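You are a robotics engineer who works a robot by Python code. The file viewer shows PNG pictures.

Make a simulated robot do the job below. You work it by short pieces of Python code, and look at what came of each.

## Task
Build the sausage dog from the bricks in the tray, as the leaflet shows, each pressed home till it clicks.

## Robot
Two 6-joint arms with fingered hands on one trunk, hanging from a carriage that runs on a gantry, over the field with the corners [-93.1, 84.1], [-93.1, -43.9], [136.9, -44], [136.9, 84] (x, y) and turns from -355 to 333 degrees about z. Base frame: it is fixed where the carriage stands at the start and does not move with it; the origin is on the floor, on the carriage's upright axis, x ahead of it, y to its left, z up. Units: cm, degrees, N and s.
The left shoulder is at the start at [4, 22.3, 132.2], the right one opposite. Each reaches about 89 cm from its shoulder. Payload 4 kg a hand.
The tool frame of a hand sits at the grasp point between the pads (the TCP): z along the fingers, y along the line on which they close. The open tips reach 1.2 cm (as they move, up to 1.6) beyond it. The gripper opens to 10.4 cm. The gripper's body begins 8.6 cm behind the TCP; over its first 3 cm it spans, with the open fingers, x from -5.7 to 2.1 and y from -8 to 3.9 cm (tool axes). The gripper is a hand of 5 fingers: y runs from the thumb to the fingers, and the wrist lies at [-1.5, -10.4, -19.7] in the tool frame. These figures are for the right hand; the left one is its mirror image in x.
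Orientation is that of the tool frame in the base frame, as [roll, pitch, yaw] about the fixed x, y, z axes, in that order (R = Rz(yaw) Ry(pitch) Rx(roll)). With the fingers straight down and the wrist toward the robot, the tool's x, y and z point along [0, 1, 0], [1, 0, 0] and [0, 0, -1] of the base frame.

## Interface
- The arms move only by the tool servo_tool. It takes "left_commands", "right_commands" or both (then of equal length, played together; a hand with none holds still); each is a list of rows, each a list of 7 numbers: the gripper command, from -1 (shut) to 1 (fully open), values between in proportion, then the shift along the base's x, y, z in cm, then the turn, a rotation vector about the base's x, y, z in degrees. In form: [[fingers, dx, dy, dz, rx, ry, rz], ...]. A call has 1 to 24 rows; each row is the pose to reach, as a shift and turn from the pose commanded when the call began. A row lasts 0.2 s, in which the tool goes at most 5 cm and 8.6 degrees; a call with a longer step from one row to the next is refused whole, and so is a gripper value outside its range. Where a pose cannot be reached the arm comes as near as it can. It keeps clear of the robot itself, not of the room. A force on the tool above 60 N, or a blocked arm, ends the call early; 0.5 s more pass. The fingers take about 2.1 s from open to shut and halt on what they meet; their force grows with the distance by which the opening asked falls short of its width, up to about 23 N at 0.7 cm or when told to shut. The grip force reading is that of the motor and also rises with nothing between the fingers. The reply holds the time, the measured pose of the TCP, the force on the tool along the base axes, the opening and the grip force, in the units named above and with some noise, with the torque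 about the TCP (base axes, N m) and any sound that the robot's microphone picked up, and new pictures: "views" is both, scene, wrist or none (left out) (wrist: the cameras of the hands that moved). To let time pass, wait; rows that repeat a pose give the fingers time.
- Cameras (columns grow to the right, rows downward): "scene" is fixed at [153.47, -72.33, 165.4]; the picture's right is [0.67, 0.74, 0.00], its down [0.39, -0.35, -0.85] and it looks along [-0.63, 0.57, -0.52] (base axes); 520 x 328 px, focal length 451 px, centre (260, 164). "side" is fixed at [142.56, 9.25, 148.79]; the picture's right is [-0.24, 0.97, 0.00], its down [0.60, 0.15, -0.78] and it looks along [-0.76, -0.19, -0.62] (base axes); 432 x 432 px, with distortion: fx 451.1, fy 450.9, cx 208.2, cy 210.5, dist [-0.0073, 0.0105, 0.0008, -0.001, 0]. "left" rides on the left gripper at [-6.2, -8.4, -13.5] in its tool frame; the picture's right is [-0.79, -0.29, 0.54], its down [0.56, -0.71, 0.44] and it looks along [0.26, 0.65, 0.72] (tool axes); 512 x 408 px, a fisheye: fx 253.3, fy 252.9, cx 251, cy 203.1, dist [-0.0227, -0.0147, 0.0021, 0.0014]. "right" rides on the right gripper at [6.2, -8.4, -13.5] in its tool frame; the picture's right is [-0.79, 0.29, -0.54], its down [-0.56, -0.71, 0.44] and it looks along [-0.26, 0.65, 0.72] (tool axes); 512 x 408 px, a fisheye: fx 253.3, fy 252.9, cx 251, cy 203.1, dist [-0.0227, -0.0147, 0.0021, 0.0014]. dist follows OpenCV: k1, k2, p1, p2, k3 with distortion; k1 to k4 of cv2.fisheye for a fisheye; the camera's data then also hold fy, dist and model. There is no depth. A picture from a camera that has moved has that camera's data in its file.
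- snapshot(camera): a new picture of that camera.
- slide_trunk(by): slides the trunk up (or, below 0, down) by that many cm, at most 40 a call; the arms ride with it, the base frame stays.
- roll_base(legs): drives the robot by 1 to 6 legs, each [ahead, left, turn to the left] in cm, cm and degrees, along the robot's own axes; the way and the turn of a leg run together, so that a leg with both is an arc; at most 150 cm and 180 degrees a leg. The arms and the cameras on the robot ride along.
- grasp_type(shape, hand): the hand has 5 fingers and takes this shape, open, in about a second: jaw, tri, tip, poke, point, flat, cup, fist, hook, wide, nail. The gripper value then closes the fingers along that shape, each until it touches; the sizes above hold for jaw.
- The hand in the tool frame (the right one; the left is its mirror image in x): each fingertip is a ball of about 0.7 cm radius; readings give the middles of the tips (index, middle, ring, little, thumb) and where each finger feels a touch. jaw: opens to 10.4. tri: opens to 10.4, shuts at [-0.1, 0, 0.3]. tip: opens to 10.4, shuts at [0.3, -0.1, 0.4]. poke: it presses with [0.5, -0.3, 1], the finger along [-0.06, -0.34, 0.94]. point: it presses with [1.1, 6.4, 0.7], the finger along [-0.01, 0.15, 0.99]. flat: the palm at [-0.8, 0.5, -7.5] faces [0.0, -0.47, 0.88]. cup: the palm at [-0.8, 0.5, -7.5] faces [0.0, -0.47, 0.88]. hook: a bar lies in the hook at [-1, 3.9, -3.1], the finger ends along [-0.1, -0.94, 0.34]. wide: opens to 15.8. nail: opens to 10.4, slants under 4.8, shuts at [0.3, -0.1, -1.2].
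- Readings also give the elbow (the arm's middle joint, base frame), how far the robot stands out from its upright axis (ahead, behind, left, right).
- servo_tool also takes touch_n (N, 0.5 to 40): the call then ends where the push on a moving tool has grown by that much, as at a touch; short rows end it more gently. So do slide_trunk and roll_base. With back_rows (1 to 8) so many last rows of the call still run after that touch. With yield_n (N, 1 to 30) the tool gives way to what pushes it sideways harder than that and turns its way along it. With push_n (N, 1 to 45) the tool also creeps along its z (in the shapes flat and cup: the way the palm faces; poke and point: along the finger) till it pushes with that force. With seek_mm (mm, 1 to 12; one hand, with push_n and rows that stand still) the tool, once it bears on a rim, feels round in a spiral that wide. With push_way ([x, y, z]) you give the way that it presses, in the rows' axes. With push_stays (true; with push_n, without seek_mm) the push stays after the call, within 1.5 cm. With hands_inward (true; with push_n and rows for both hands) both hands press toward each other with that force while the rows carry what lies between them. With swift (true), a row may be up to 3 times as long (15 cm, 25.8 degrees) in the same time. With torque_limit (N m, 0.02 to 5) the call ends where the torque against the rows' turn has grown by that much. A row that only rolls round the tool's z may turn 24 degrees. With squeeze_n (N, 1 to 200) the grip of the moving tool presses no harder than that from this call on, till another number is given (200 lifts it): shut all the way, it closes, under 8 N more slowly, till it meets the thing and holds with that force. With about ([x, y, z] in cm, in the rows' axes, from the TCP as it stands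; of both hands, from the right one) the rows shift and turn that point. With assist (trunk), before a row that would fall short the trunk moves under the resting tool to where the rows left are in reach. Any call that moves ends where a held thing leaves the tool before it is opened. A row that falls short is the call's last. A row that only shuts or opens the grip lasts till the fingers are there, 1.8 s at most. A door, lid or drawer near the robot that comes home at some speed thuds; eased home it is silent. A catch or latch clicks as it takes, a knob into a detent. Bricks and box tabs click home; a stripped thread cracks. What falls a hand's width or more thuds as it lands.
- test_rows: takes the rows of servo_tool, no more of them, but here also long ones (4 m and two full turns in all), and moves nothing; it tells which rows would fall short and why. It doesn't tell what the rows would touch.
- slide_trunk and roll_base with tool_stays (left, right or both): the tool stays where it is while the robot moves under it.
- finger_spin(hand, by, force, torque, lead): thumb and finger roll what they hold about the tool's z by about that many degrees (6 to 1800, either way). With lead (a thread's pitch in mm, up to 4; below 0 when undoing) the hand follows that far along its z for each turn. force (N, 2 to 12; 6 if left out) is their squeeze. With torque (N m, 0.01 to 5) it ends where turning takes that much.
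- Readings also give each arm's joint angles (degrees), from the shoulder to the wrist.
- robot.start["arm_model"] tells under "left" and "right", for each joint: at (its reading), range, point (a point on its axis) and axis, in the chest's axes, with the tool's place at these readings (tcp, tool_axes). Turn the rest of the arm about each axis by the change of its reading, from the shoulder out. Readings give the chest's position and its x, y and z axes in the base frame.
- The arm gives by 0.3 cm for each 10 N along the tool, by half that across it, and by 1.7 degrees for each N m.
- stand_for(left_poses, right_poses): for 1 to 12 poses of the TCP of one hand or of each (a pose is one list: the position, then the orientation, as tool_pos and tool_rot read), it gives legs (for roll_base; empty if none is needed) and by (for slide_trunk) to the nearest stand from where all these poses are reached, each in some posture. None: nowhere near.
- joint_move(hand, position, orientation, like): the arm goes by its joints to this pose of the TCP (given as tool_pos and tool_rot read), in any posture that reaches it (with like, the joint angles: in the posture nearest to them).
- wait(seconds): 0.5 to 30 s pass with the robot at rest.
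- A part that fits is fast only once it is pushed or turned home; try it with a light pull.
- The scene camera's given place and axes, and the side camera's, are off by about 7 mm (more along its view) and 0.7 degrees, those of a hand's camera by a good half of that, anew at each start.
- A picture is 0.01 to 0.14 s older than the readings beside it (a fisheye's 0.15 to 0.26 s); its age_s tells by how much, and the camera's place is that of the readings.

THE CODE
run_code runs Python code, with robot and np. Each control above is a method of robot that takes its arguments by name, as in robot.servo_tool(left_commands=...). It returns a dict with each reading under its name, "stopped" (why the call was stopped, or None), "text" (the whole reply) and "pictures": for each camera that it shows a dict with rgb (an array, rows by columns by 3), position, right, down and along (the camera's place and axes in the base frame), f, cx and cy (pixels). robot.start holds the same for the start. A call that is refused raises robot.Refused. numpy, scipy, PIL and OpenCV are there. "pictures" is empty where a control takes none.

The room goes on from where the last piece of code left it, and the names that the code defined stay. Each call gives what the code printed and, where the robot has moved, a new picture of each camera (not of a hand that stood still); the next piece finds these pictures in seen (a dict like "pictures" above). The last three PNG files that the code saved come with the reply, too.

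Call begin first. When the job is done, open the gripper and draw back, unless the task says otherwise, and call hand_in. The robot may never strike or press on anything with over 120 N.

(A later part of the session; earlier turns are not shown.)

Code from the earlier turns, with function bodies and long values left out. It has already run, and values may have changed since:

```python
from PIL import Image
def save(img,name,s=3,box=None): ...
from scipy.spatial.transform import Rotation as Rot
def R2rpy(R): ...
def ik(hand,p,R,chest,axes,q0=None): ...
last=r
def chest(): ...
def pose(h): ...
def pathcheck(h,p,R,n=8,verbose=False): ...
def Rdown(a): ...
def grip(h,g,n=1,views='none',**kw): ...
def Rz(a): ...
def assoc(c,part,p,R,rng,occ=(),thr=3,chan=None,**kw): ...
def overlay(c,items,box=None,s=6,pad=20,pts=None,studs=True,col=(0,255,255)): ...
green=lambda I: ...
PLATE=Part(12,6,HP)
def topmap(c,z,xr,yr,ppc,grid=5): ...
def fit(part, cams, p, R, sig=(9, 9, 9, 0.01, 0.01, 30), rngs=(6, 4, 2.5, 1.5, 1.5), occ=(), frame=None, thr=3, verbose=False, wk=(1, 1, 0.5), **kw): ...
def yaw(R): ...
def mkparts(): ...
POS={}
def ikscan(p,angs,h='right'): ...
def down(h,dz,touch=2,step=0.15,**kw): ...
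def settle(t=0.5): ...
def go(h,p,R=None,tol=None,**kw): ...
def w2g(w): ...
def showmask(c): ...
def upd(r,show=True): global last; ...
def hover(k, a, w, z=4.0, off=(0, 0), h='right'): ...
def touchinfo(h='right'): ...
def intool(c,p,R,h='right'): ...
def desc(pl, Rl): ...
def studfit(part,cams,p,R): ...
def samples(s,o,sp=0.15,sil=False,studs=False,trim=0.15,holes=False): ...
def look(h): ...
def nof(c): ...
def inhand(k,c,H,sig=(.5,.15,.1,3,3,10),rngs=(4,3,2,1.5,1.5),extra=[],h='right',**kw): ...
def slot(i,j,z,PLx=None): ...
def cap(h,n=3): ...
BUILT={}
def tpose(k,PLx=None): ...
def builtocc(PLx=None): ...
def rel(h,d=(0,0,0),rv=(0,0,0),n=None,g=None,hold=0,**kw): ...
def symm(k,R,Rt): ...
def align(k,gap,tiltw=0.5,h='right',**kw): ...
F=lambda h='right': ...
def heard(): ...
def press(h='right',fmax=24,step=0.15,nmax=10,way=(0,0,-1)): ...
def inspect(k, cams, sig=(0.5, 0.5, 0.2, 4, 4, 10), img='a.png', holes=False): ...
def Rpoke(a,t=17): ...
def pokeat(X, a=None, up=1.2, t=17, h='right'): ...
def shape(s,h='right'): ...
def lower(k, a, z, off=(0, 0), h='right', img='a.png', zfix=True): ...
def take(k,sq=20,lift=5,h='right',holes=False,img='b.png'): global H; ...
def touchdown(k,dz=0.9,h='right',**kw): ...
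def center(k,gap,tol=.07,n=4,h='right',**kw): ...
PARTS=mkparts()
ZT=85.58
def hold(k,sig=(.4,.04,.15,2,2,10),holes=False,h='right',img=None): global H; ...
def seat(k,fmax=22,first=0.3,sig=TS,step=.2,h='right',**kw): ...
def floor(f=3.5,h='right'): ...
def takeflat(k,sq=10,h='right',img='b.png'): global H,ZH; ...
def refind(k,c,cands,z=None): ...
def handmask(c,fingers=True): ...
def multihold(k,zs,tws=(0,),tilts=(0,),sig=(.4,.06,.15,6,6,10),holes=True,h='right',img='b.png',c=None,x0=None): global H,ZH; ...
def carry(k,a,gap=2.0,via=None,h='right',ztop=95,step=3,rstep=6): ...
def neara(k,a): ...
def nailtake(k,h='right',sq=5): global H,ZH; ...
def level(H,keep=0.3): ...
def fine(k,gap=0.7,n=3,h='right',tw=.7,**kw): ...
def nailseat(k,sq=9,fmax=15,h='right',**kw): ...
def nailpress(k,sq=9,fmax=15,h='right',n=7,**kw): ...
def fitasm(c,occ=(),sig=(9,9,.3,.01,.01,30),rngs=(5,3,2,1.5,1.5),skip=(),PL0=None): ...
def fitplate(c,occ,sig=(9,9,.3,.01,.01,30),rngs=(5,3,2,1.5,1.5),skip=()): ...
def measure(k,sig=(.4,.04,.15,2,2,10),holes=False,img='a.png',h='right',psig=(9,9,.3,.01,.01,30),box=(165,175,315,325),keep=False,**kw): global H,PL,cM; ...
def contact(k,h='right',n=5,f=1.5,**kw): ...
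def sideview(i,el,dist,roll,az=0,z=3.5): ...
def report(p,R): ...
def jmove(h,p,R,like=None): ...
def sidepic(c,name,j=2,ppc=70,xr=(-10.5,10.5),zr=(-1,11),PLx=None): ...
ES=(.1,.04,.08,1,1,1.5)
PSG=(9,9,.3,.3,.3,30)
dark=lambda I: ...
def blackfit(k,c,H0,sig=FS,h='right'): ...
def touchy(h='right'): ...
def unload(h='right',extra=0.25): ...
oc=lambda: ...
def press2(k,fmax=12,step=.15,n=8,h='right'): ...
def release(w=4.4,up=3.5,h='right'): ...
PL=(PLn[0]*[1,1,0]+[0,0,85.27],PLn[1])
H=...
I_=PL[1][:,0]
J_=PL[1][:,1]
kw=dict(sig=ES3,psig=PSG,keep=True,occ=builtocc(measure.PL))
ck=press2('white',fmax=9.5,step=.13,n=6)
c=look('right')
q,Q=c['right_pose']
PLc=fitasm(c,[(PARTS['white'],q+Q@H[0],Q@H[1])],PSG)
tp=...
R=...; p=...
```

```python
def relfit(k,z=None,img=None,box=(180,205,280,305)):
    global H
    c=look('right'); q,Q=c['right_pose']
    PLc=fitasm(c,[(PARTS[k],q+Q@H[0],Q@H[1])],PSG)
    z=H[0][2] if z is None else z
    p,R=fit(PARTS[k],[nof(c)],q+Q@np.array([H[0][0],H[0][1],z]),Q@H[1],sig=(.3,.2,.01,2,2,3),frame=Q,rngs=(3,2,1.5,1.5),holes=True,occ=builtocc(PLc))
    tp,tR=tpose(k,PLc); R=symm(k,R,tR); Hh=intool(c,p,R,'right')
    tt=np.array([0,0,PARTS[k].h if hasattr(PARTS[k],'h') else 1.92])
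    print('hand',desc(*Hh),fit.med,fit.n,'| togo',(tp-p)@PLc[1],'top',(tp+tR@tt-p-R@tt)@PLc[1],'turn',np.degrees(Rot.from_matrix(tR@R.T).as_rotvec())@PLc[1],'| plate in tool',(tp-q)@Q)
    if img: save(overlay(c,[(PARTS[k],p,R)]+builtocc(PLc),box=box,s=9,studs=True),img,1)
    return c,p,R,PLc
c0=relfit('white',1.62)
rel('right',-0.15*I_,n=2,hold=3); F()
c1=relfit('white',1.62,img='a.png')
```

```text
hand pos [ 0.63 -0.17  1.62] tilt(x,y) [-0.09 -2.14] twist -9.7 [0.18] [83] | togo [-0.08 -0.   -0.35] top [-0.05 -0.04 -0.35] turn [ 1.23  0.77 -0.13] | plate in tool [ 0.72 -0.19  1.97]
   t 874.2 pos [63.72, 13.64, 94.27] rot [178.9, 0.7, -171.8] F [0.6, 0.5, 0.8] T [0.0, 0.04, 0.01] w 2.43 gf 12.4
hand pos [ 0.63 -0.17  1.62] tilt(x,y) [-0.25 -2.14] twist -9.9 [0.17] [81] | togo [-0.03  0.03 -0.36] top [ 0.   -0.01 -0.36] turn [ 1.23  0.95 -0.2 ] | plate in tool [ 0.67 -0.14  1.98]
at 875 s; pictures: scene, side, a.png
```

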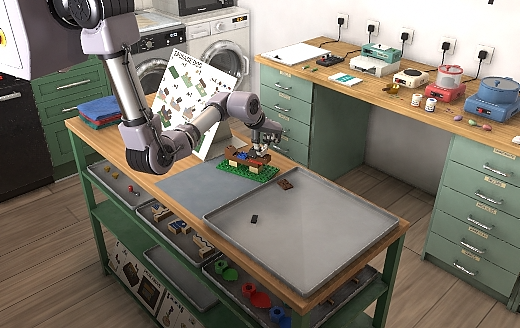

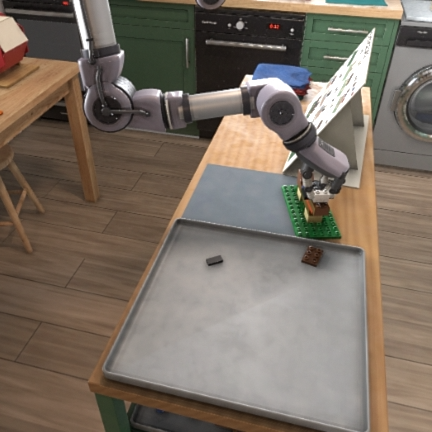

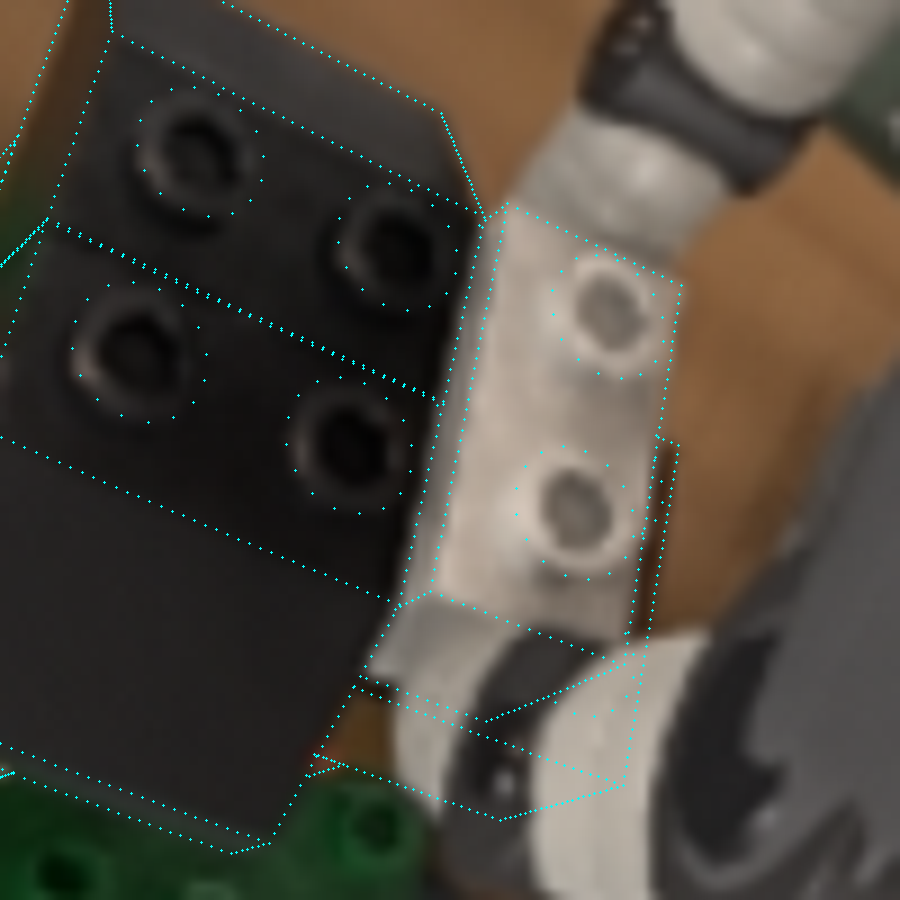

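```python
c,p,R,PLc=c1
ab=p-c['right_pose'][0]
rel('right',(0,0,0),PL[1]@np.array([1.0,0.5,0]),about=[float(x) for x in ab],n=2,hold=2); F()
grip('right',-1,2,squeeze_n=18); F(); touchinfo()
c2=relfit('white',1.62)
ck=press2('white',fmax=11.5,step=.13,n=7)
print('click',ck)
c3=relfit('white',1.62,img='a.png')
```

```text
t 875.7 pos [63.79, 13.63, 94.11] rot [178.1, 0.0, -171.9] F [-1.0, 0.3, -0.4] T [0.03, -0.03, -0.01] w 2.43 gf 12.2
   t 876.2 pos [63.78, 13.64, 94.11] rot [178.1, 0.0, -171.9] F [0.0, 0.7, 0.1] T [0.01, -0.02, -0.03] w 2.39 gf 17.9
  tips [[0.67, 1.81, 0.45], [-0.97, -0.31, -5.8], [-2.62, -0.4, -6.59], [-4.26, -0.67, -6.98], [-0.11, -2.16, 0.26]] touch [[0.57, 1.36, 0.38], None, None, None, [0.05, -1.81, 0.32]]
hand pos [ 0.56 -0.2   1.62] tilt(x,y) [ 0.2  -2.17] twist -11.2 [0.21] [86] | togo [-0.05  0.02 -0.28] top [-0.06  0.01 -0.28] turn [ 0.36 -0.12 -0.62] | plate in tool [ 0.61 -0.19  1.9 ]
   t 877.7 pos [63.71, 13.6, 94.14] rot [178.1, 0.0, -171.9] F [1.1, -0.7, 1.9] T [-0.01, 0.0, -0.03] w 2.36 gf 18.0
       [[0.6, 1.4, 0.34], None, None, None, [0.04, -1.76, 0.17]]
   t 878.6 pos [63.72, 13.73, 94.11] rot [178.1, 0.0, -171.9] F [0.2, -1.2, 3.6] T [-0.05, 0.03, 0.01] w 2.37 gf 17.6
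       [[0.63, 1.44, 0.43], None, None, None, [0.03, -1.71, 0.28]]
   t 879.5 pos [63.71, 13.72, 94.08] rot [178.1, 0.1, -171.9] F [0.9, -0.7, 5.4] T [0.01, 0.02, -0.01] w 2.37 gf 18.3
       [[0.62, 1.39, 0.45], None, None, None, [-0.04, -1.64, 0.32]]
   t 880.4 pos [63.79, 13.76, 93.97] rot [178.1, 0.0, -171.9] F [-0.1, -1.4, 4.0] T [-0.02, 0.02, -0.04] w 2.37 gf 18.0
       [[0.55, 1.29, 0.44], None, None, None, [0.02, -1.65, 0.27]]
   t 881.3 pos [63.76, 13.64, 93.8] rot [178.1, 0.0, -171.9] F [-0.2, -1.2, 4.6] T [-0.03, 0.03, 0.03] w 2.37 gf 18.7
       [[0.62, 1.35, 0.46], None, None, None, [0.02, -1.71, 0.28]]
   t 882.2 pos [63.75, 13.62, 93.79] rot [177.9, 0.0, -171.8] F [-0.7, -0.4, 5.7] T [-0.04, 0.03, -0.03] w 2.37 gf 17.9
       [[0.63, 1.41, 0.41], None, None, None, [-0.05, -1.7, 0.33]]
  >> 883.1 heard: click
   t 883.1 pos [63.76, 13.66, 93.74] rot [177.9, 0.0, -171.8] F [0.5, -1.2, 9.7] T [-0.1, 0.02, 0.0] w 2.38 gf 18.4
       [[0.56, 1.41, 0.38], None, None, None, [0.04, -1.78, 0.32]]
click True
hand pos [ 0.53 -0.13  1.62] tilt(x,y) [-1.   -1.39] twist -10.8 [0.17] [76] | togo [-0.14 -0.06  0.18] top [-0.1  -0.06  0.18] turn [-0.29  1.37 -0.19] | plate in tool [ 0.66 -0.21  1.44]
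at 884 s; pictures: scene, right, side, a.png
```

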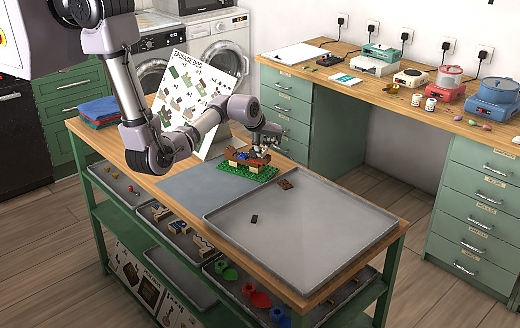

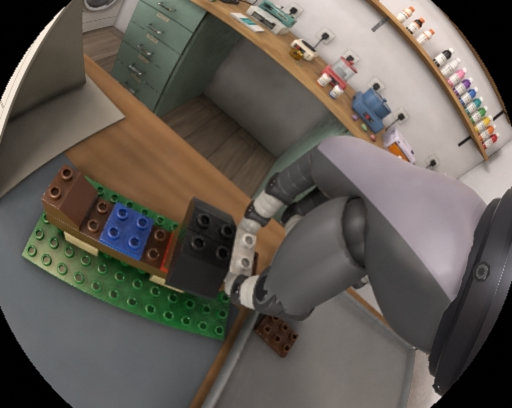

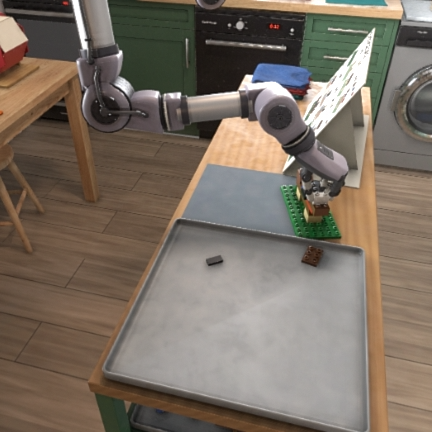

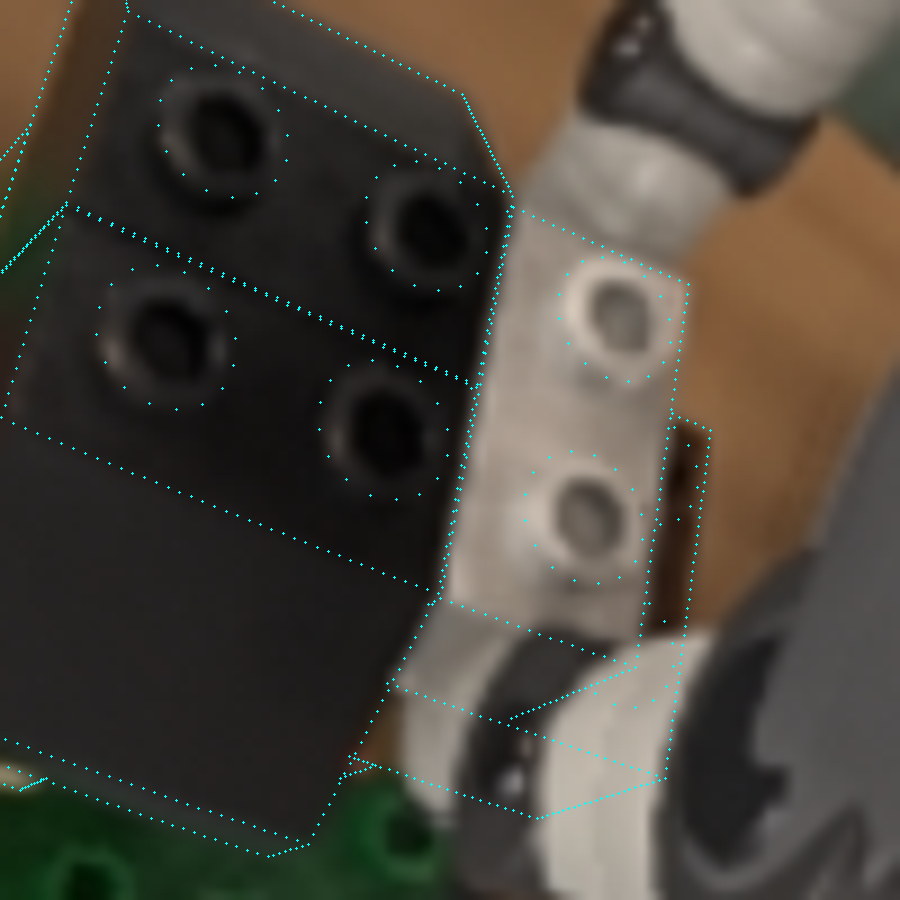

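```python
release(w=4.3,up=4.5)
BUILT['white']=1
c=look('right')
PLn=fitplate(c,(),sig=PSG)
save(overlay(c,[(PLATE,*PLn)]+builtocc(PLn),box=(30,150,290,410),s=3.4,studs=False),'a.png',1)
```

```text
t 884.7 pos [63.76, 13.54, 93.61] rot [178.2, 0.0, -171.8] F [-0.1, 0.6, 2.8] T [-0.01, 0.01, -0.02] w 2.38 gf 17.8
   t 886.3 pos [63.8, 13.66, 93.57] rot [178.2, 0.0, -171.8] F [-0.3, 0.0, -0.3] T [0.0, 0.0, 0.02] w 4.33 gf 0.1
plate [57.69 11.6  85.3 ] 18.45 [0.27] [1122] moved [-0.14 -0.04  0.03]
at 889 s; pictures: scene, right, side, a.png
```

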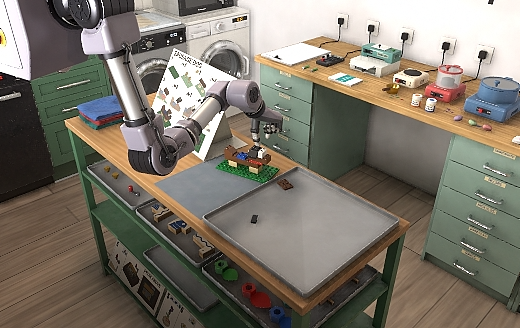

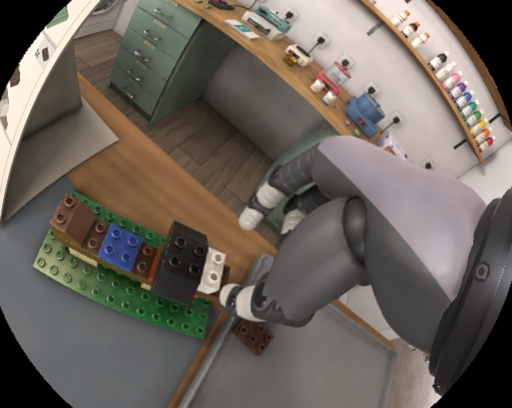

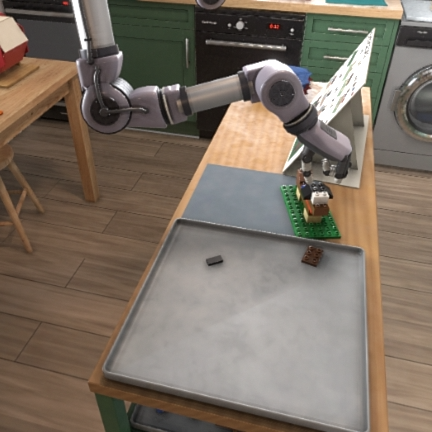

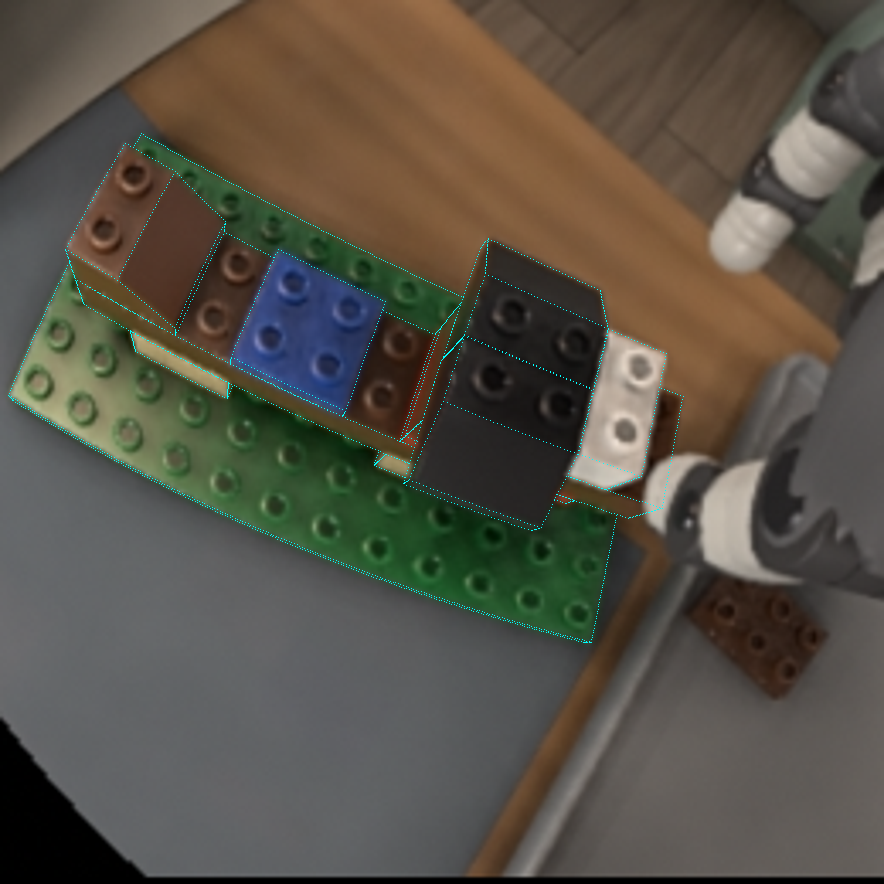

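```python
PL=(PLn[0],Rz(yaw(PLn[1]))); I_=PL[1][:,0]; J_=PL[1][:,1]
tp,tR=tpose('nose'); print(tp)
print(last['right_joint angles'])
for a in (103,283):
    print(a,ik('right',tp,Rdown(a),*chest(),q0=last['right_joint angles']))
for a in (121,301):
    print(a,ik('right',np.array([79.5,-5.1,85.5]),Rdown(a),*chest(),q0=last['right_joint angles']))
```

```text
[64.48 13.87 92.34]
[-1.8, 11.0, 0.0, 106.0, 4.0, -65.7, 11.2]
103 (array([ -0.83,  12.03,   0.  ,  95.66,   9.38, -57.8 ,   4.45]), np.float64(3.962581695647185e-11), np.float64(35.02887727912821))
283 (array([ 57.52,   5.6 ,   0.  ,   2.  ,   2.18, -97.17, 172.  ]), np.float64(1.7923732095824803), np.float64(2.842170943040401e-14))
121 (array([-38.31,  39.68,   0.  , 101.88,  44.68, -24.68, -14.33]), np.float64(3.987889109497163e-12), np.float64(27.69125865206754))
301 (array([  -2.04,   15.64,    0.  ,   80.84,    4.2 , -114.32,  160.64]), np.float64(1.2471674291870543e-13), np.float64(0.6762246142199331))
at 889 s; pictures: none, as the robot has not moved
```

```python
q,Q=pose('right')
go('right',np.array([q[0],q[1],101.]),Q,step=2)
DTW=-5
go('right',np.array([79.6,-5.2,96.]),Rdown(121),step=3)
shape('nail'); grip('right',w2g(4.2),2); F(); touchinfo()
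go('right',np.array([79.6,-5.2,89.5]),Rdown(121),step=2)
c=look('right')
best=refind('nose',c,[(79.5+dx,-5.1+dy,36+da) for dx in(-.3,0,.3) for dy in (-.3,0,.3) for da in (0,)])
save(overlay(c,[(PARTS['nose'],*POS['nose'])],s=600,pad=20),'a.png',1)
```

```text
Traceback (most recent call last):
  File "code115", line 4, in <module>
    go('right',np.array([79.6,-5.2,96.]),Rdown(121),step=3)
    ~~^^^^^^^^^^^^^^^^^^^^^^^^^^^^^^^^^^^^^^^^^^^^^^^^^^^^^
  File "code24", line 6, in go
    r=move(h,p,R,**kw)
  File "code7", line 20, in move
    if w>0.3: raise Exception('unreachable %s %.2f %s'%(h,w,q))
              ^^^^^^^^^^^^^^^^^^^^^^^^^^^^^^^^^^^^^^^^^^^^^^^^^
Exception: unreachable right 0.40 [-61.21  69.17   0.   107.42 -25.64  -7.29  81.29]
at 890 s; pictures: scene, right, side
```

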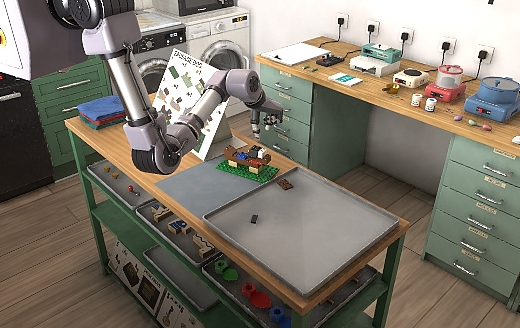

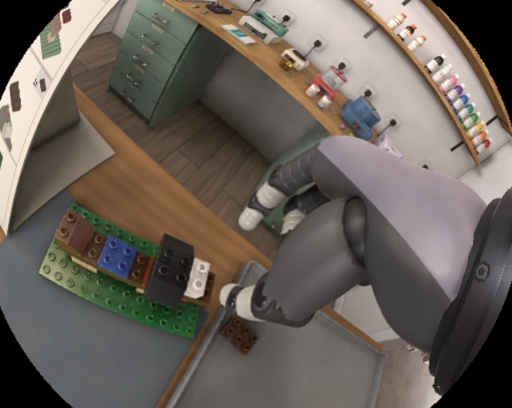

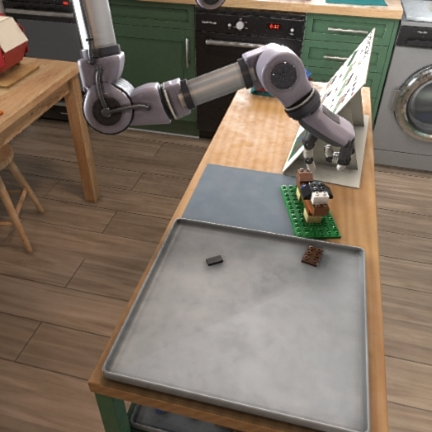

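```python
go('right',np.array([79.,10,99.]),Rdown(110),step=3)
shape('nail'); grip('right',w2g(4.2),2); F(); touchinfo()
go('right',np.array([80.,6,91.]),Rdown(118),step=2.5)
print(pathcheck('right',np.array([79.6,-5.2,89.0]),Rdown(121),verbose=True))
go('right',np.array([79.6,-5.2,89.0]),Rdown(121),step=2)
print(last['right_joint angles'])
c=look('right')
best=refind('nose',c,[(79.5+dx,-5.1+dy,36+da) for dx in(-.3,0,.3) for dy in (-.3,0,.3) for da in (0,)])
save(overlay(c,[(PARTS['nose'],*POS['nose'])],s=600,pad=20),'a.png',1)
```

```text
t 894.4 pos [79.01, 10.05, 99.1] rot [179.7, 0.1, -160.1] F [0.5, 0.1, 0.1] T [0.03, -0.03, 0.01] w 4.16 gf 0.1
  tips [[0.73, 2.66, -1.12], [-0.96, -0.4, -4.81], [-2.62, -0.76, -5.61], [-4.17, -0.89, -6.17], [0.04, -2.83, -1.26]] touch None
   [-26.16  45.42   0.   100.82  47.17 -34.93  -7.64] 0.0
   [-28.98  45.86   0.   102.2   46.15 -33.04  -6.52] 0.0
   [-31.72  46.2    0.   103.46  44.98 -31.17  -5.44] 0.0
   [-34.38  46.41   0.   104.59  43.69 -29.33  -4.41] 0.0
   [-36.95  46.5    0.   105.59  42.28 -27.53  -3.45] 0.0
   [-39.42  46.46   0.   106.47  40.8  -25.78  -2.59] 0.0
   [-41.79  46.28   0.   107.23  39.27 -24.09  -1.84] 0.0
   [-44.05  45.97   0.   107.89  37.74 -22.46  -1.24] 0.0
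(np.float64(8.114514736208034e-11), np.float64(21.94997991388947), array([-44.05,  45.97,   0.  , 107.89,  37.74, -22.46,  -1.24]))
[-43.9, 45.1, 0.0, 107.8, 37.8, -22.9, -2.2]
nose [79.68 -5.03 85.58] 37.42191240111282 ([0.21], [86])
at 899 s; pictures: scene, right, side, a.png
```

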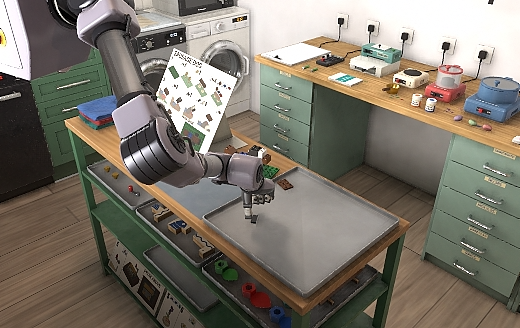

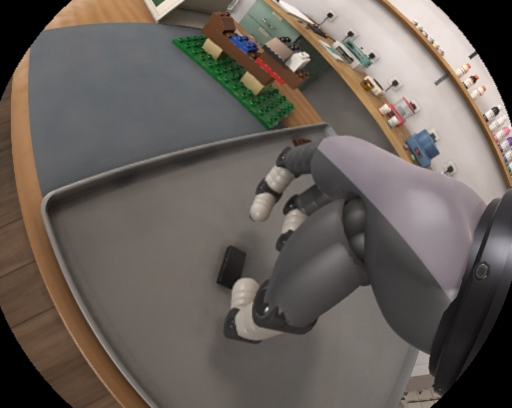

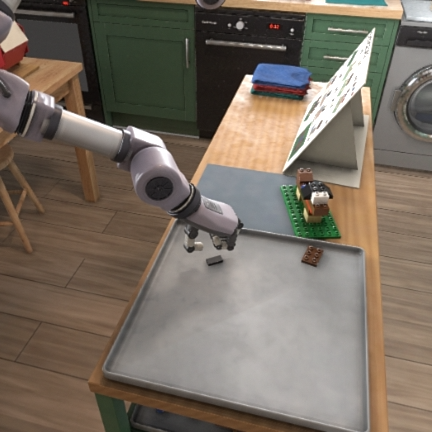

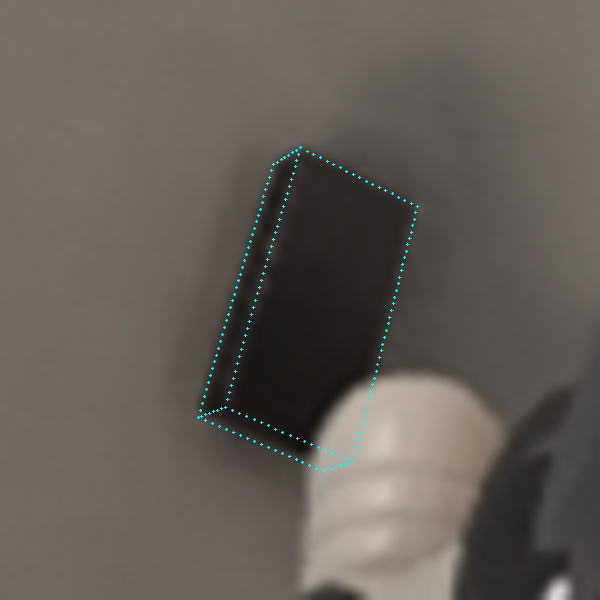

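```python
DTW=-6.5
H=lower('nose',121,-0.1,off=(-0.27,0.1))
floor(f=2)
c=look('right'); p,R=fit(PARTS['nose'],[nof(c)],(*POS['nose'][0][:2],ZT),POS['nose'][1],sig=(9,9,.01,.01,.01,30),rngs=(3,2,2))
print(desc(*intool(c,p,R)),fit.med,fit.n)
save(overlay(c,[(PARTS['nose'],p,R)],s=700,pad=30),'a.png',1)
```

```text
nose [79.69 -5.02 85.58] 38.2 [0.3] [85]
  nose [79.55 -5.01 85.58] 37.4 [0.27] [89]
   t 904.1 pos [79.96, -4.66, 85.37] rot [-179.9, -0.1, -148.3] F [0.9, -0.7, -0.3] T [0.03, -0.01, -0.01] w 4.16 gf 0.0
before closing pos [ 0.45 -0.07 -0.1 ] tilt(x,y) [0.08 0.15] twist -5.1 [0.28] [98]
   t 907.7 pos [79.89, -4.65, 84.97] rot [180.0, -0.2, -148.3] F [-0.5, 0.3, 3.3] T [0.0, 0.03, 0.0] w 4.1 gf 0.0
  tips [[0.86, 2.75, -1.22], [-0.96, -0.4, -4.81], [-2.62, -0.76, -5.61], [-4.17, -0.89, -6.17], [0.0, -2.99, -1.29]] touch [[1.24, 2.34, -0.45], None, None, None, None]
pos [ 0.37 -0.12 -0.46] tilt(x,y) [-0.1  -0.06] twist -4.7 [0.41] [101]
at 908 s; pictures: scene, right, side, a.png
```

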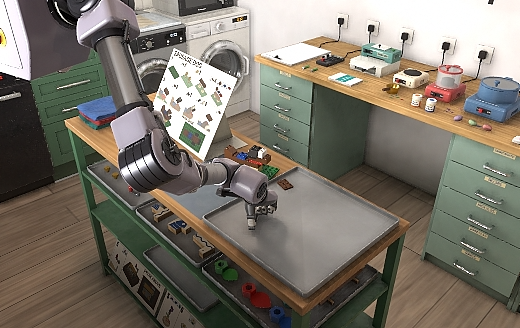

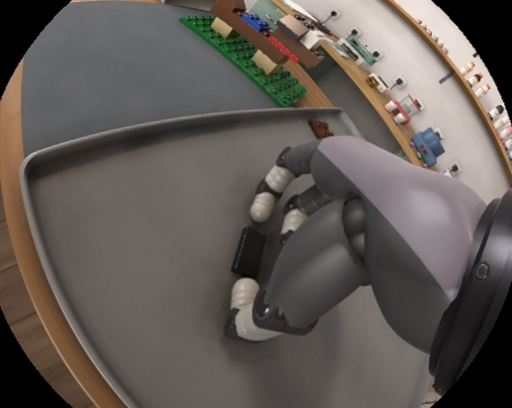

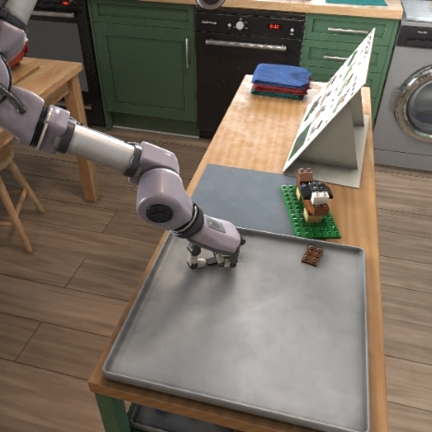

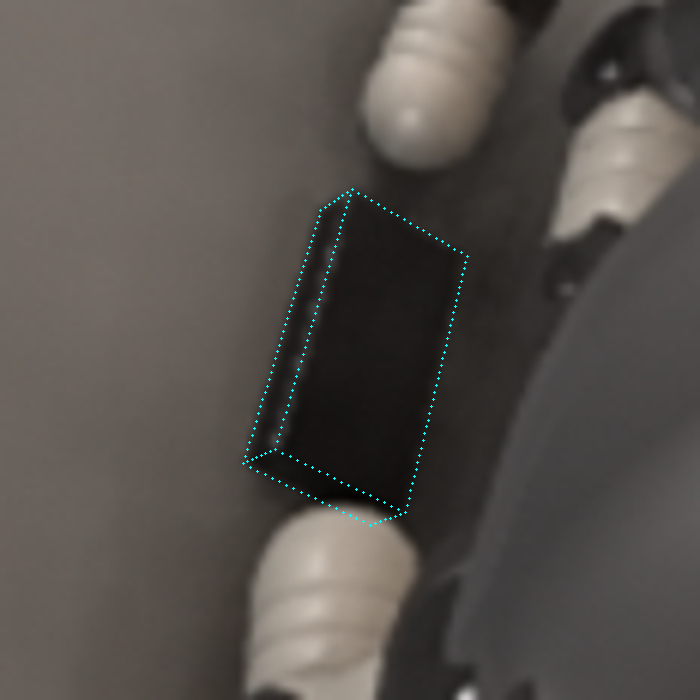

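```python
ok=nailtake('nose'); print(ok)
rel('right',(0,0,1.5),n=4,hold=1); F(); touchinfo()
ZH=-0.4
multihold('nose',zs=(-0.6,-0.4,-0.2),tws=(-7,),tilts=(-12,0,12),sig=(.4,.08,.15,6,8,8),holes=False,img='b.png')
```

```text
pos [ 0.35 -0.09 -0.42] tilt(x,y) [-0.1  -0.06] twist -4.9 [0.32]
   t 911.6 pos [80.04, -4.78, 84.86] rot [-179.9, 0.0, -148.4] F [-0.5, -0.3, 2.8] T [0.0, 0.04, 0.03] w 2.79 gf 4.7
  tips [[0.78, 1.9, -1.25], [-1.02, -0.33, -5.66], [-2.66, -0.66, -6.37], [-4.36, -0.83, -6.92], [0.14, -2.25, -1.33]] touch [[0.67, 1.5, -1.12], None, None, None, [0.17, -1.73, -1.11]]
   t 912.1 pos [79.98, -4.79, 85.09] rot [-179.8, 0.0, -148.4] F [-1.0, 0.2, 1.3] T [0.01, 0.0, 0.01] w 2.74 gf 5.2
       [[0.49, 1.48, -0.75], None, None, None, [-0.2, -1.56, -0.67]]
   t 912.8 pos [80.01, -4.67, 85.68] rot [-179.8, 0.0, -148.4] F [0.2, 0.3, -0.3] T [-0.04, 0.0, -0.02] w 2.71 gf 5.2
       [[0.35, 1.6, -0.73], None, None, None, [-0.21, -1.54, -0.73]]
   t 913.3 pos [79.93, -4.73, 86.09] rot [-179.8, 0.0, -148.4] F [1.0, 0.5, 0.8] T [0.0, 0.01, 0.03] w 2.71 gf 4.7
       [[0.44, 1.39, -0.67], None, None, None, [-0.13, -1.6, -0.7]]
True
   t 914.6 pos [79.89, -4.87, 87.52] rot [-179.9, 0.0, -148.4] F [-0.4, 0.2, 1.3] T [0.04, 0.0, -0.02] w 2.63 gf 4.8
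  tips [[0.82, 1.84, -1.22], [-1.02, -0.33, -5.66], [-2.72, -0.49, -6.42], [-4.36, -0.83, -6.92], [0.04, -2.18, -1.29]] touch [[0.37, 1.41, -0.56], None, None, None, [-0.25, -1.74, -0.55]]
  61 pos [ 0.4  -0.12 -0.22] tilt(x,y) [-0.57 -0.91] twist -7.5 ([0.2], [81]) ty -0.17879596903259026
  57 pos [ 0.43 -0.16 -0.28] tilt(x,y) [-0.51 -1.32] twist -7.3 ([0.23], [81]) ty -0.17879596903259026
  56 pos [ 0.4  -0.2  -0.43] tilt(x,y) [-22.19  -1.27] twist -7.7 ([0.26], [82]) ty -0.17879596903259026
at 915 s; pictures: scene, right, side, b.png
```

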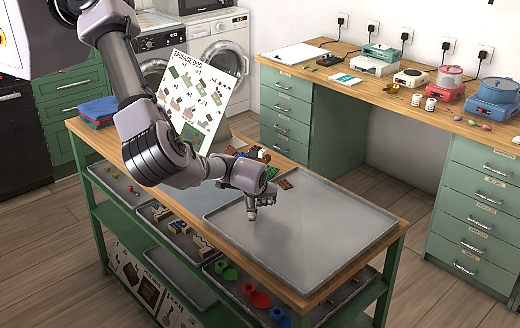

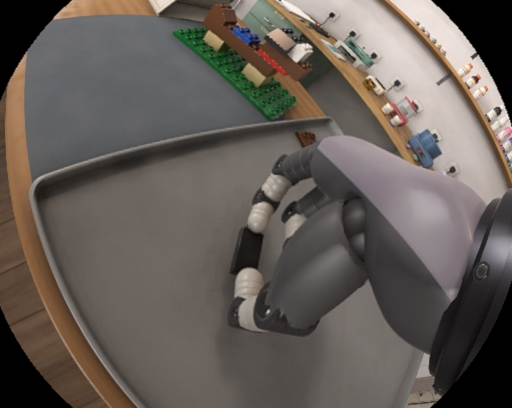

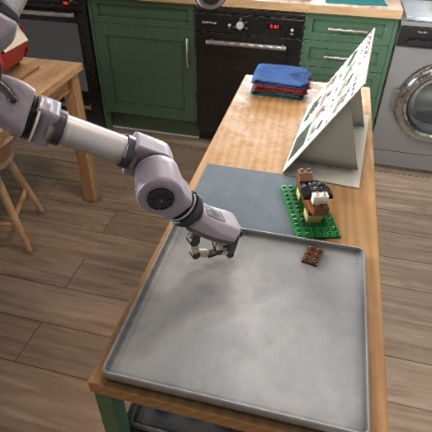

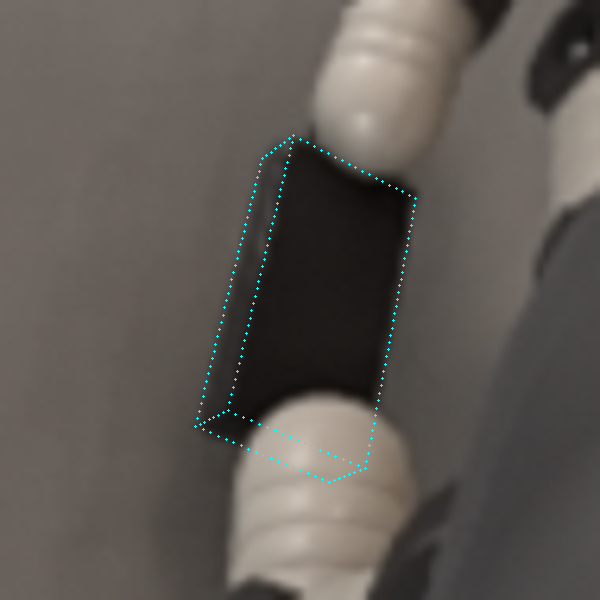

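```python
rel('right',(0,0,-1.0),n=3,hold=1); F(); touchinfo()
for i in range(3):
    upd(robot.wait(seconds=1.5)); F(); print('   ',last.get('right_touch'))
    hold('nose',sig=(.3,.08,.15,3,3,4))
c=look('right')
Image.fromarray(c['rgb']).crop((200,190,310,300)).resize((880,880),Image.BICUBIC).point(lambda v:int(255*(v/255)**.55)).save('b.png')
```

```text
t 916.2 pos [79.87, -4.87, 86.56] rot [-179.9, 0.0, -148.4] F [0.6, 0.5, -0.5] T [-0.02, -0.01, 0.0] w 2.63 gf 5.1
  tips [[0.82, 1.84, -1.22], [-1.02, -0.33, -5.66], [-2.75, -0.5, -6.46], [-4.36, -0.83, -6.92], [0.04, -2.18, -1.29]] touch [[0.24, 1.36, -0.67], None, None, None, [-0.28, -1.69, -0.54]]
   t 917.7 pos [79.88, -4.89, 86.57] rot [-179.8, 0.0, -148.4] F [0.0, -0.8, 0.3] T [0.01, 0.01, 0.02] w 2.61 gf 5.1
    [[0.3, 1.4, -0.48], None, None, None, [-0.12, -1.71, -0.62]]
hand pos [ 0.39 -0.15 -0.24] tilt(x,y) [-0.44 -1.06] twist -8.2 ty -0.1946811274262124 [0.22] [78] [0.04 0.06 0.08 1.65 1.41 0.86]
   t 919.8 pos [79.88, -4.89, 86.56] rot [-179.8, 0.0, -148.4] F [-0.3, 0.0, 0.1] T [-0.01, 0.0, 0.0] w 2.61 gf 4.4
    [[0.34, 1.47, -0.63], None, None, None, [-0.1, -1.68, -0.6]]
hand pos [ 0.38 -0.14 -0.23] tilt(x,y) [-0.45 -1.07] twist -8.2 ty -0.18826222210473545 [0.21] [78] [0.04 0.06 0.08 1.66 1.41 0.86]
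   t 921.9 pos [79.88, -4.89, 86.56] rot [-179.8, 0.0, -148.4] F [0.9, -1.0, -0.1] T [0.0, -0.02, -0.02] w 2.61 gf 4.2
    [[0.32, 1.39, -0.59], None, None, None, [-0.16, -1.66, -0.6]]
hand pos [ 0.39 -0.15 -0.24] tilt(x,y) [-0.41 -0.96] twist -8.3 ty -0.20361482788749216 [0.24] [78] [0.04 0.06 0.08 1.67 1.42 0.88]
at 923 s; pictures: scene, right, side, b.png
```

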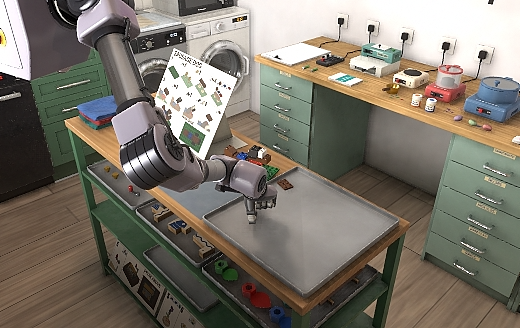

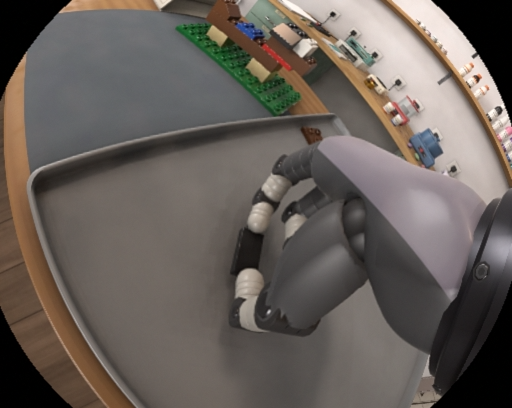

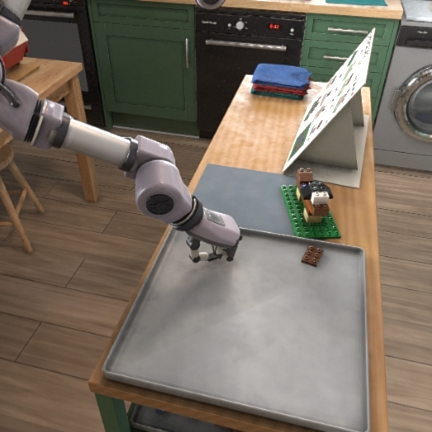

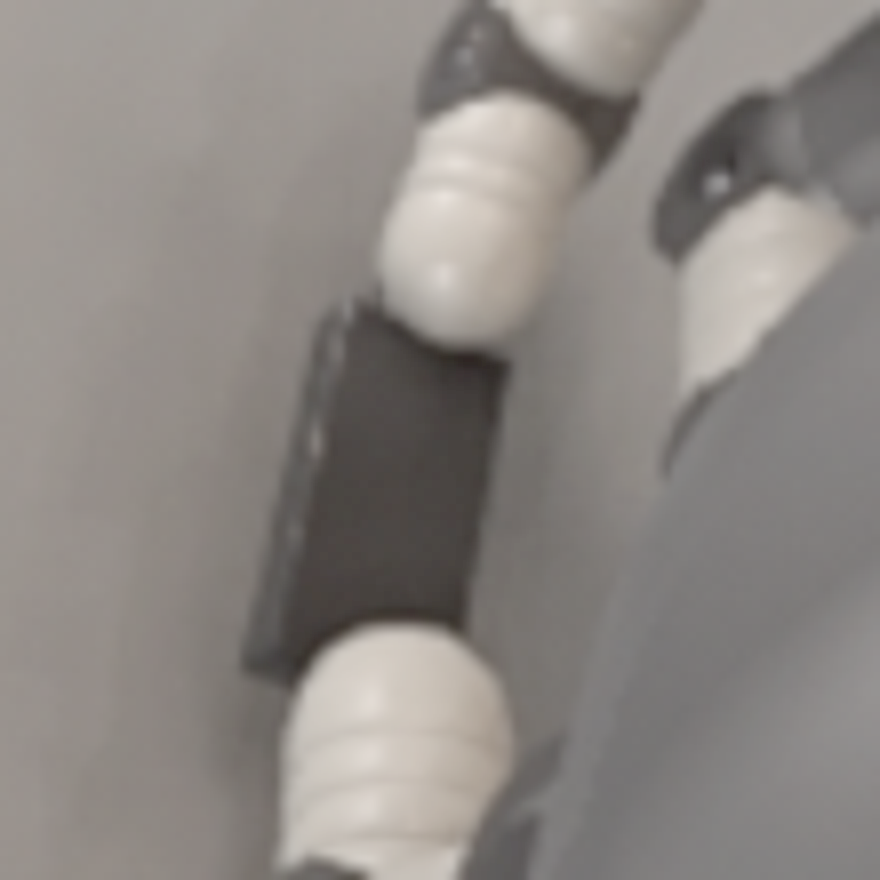

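```python
ZH=-0.25
kwv=dict(step=1.4,rstep=3)
go('right',np.array([80.,-2,88.5]),Rdown(120),**kwv)
go('right',np.array([79.,8,92.]),Rdown(113),**kwv); F(); print(last.get('right_touch'))
tp,tR=tpose('nose'); Rg=Rdown(100); Rb=symm('nose',Rg@H[1],tR); Rg=Rz(yaw(tR)-yaw(Rb))@Rg
t=tp-Rg@H[0]; print(t,R2rpy(Rg))
go('right',t+5*I_+[0,0,4.0],Rg,**kwv); F(); print(last.get('right_touch'))
hold('nose',sig=(.2,.06,.1,2,2,3),img='b.png')
go('right',t+1.2*I_+[0,0,3.3],Rg,step=1,rstep=3); F(); print(last.get('right_touch'))
d,rv,ab=measure('nose',sig=ES,psig=PSG,box=(165,175,315,325),keep=True)
```

```text
t 927.3 pos [78.89, 8.04, 92.02] rot [179.9, 0.3, -157.0] F [-0.1, 0.3, -1.4] T [-0.03, 0.01, -0.01] w 2.54 gf 5.3
[[0.23, 1.52, -0.56], None, None, None, [-0.12, -1.68, -0.6]]
[64.84 14.08 92.09] [-180.      0.   -169.81]
   t 930.2 pos [69.6, 15.71, 96.11] rot [-180.0, -0.2, -169.9] F [0.4, 0.0, 0.2] T [-0.01, -0.01, 0.03] w 2.54 gf 4.3
[[0.3, 1.47, -0.54], None, None, None, [-0.22, -1.72, -0.55]]
hand pos [ 0.41 -0.18 -0.23] tilt(x,y) [-1.71 -1.62] twist -8.7 ty -0.20805797161189277 [0.35] [80] [0.03 0.04 0.06 1.31 1.32 0.83]
   t 932.4 pos [65.84, 14.44, 95.44] rot [-180.0, -0.2, -169.9] F [0.7, -0.3, -0.5] T [0.04, 0.04, -0.01] w 2.54 gf 5.4
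[[0.34, 1.38, -0.56], None, None, None, [-0.17, -1.72, -0.64]]
hand pos [ 0.4  -0.19 -0.24] tilt(x,y) [-1.87 -1.66] twist -9.1 ty -0.20 med [0.34] n [76] | plate [ 0.22 -0.05 -0.02] 18.6 [0.33] 
   TO GO [-0.92 -0.05 -3.46] turn [ 2.08  1.74 -0.58]
at 933 s; pictures: scene, right, side, b.png, a.png
```

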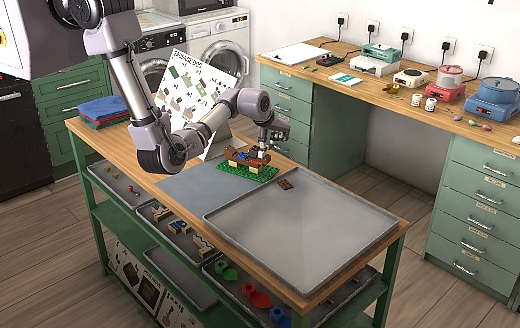

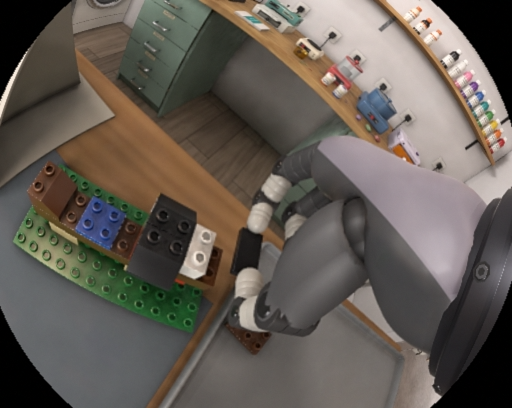

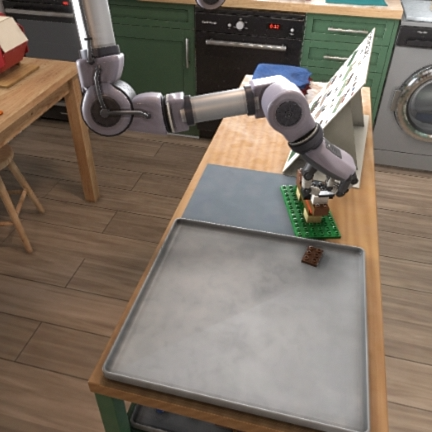

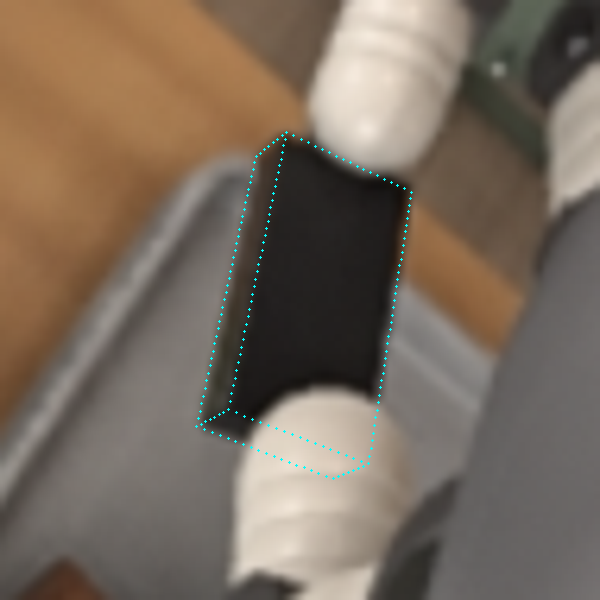

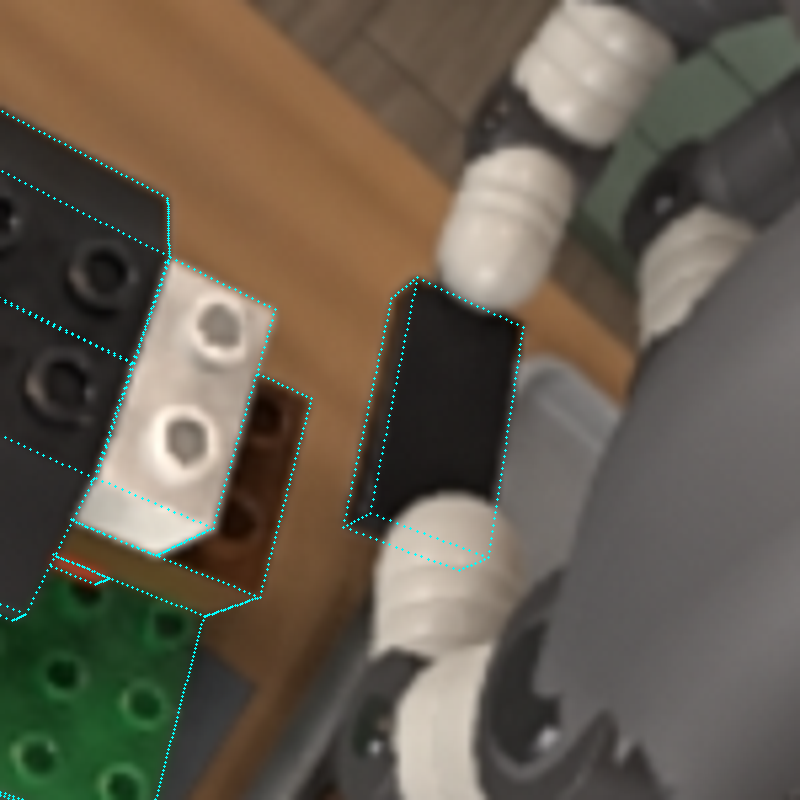

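```python
rel('right',-0.35*I_-0.0*J_,PL[1]@np.array([1.2,1.2,-0.4]),about=[float(x) for x in ab],n=2,hold=1)
rel('right',(0,0,-2.4),n=10,touch_n=2.5); F(); print(last.get('stopped'),last.get('right_touch'))
d,rv,ab=measure('nose',sig=ES,psig=PSG,box=(180,195,300,315),keep=True,occ=builtocc(measure.PL))
```

```text
t 936.0 pos [65.59, 14.37, 92.96] rot [179.3, -1.4, -170.0] F [0.2, 0.0, 0.8] T [-0.01, 0.01, 0.02] w 2.54 gf 5.0
None [[0.32, 1.38, -0.61], None, None, None, [-0.19, -1.73, -0.53]]
hand pos [ 0.47 -0.21 -0.24] tilt(x,y) [-2.17 -1.26] twist -7.6 ty -0.20 med [0.57] n [74] | plate [ 0.08  0.02 -0.01] 18.6 [0.32] 
   TO GO [-0.48  0.05 -0.97] turn [0.82 0.98 0.91]
at 937 s; pictures: scene, right, side, a.png
```

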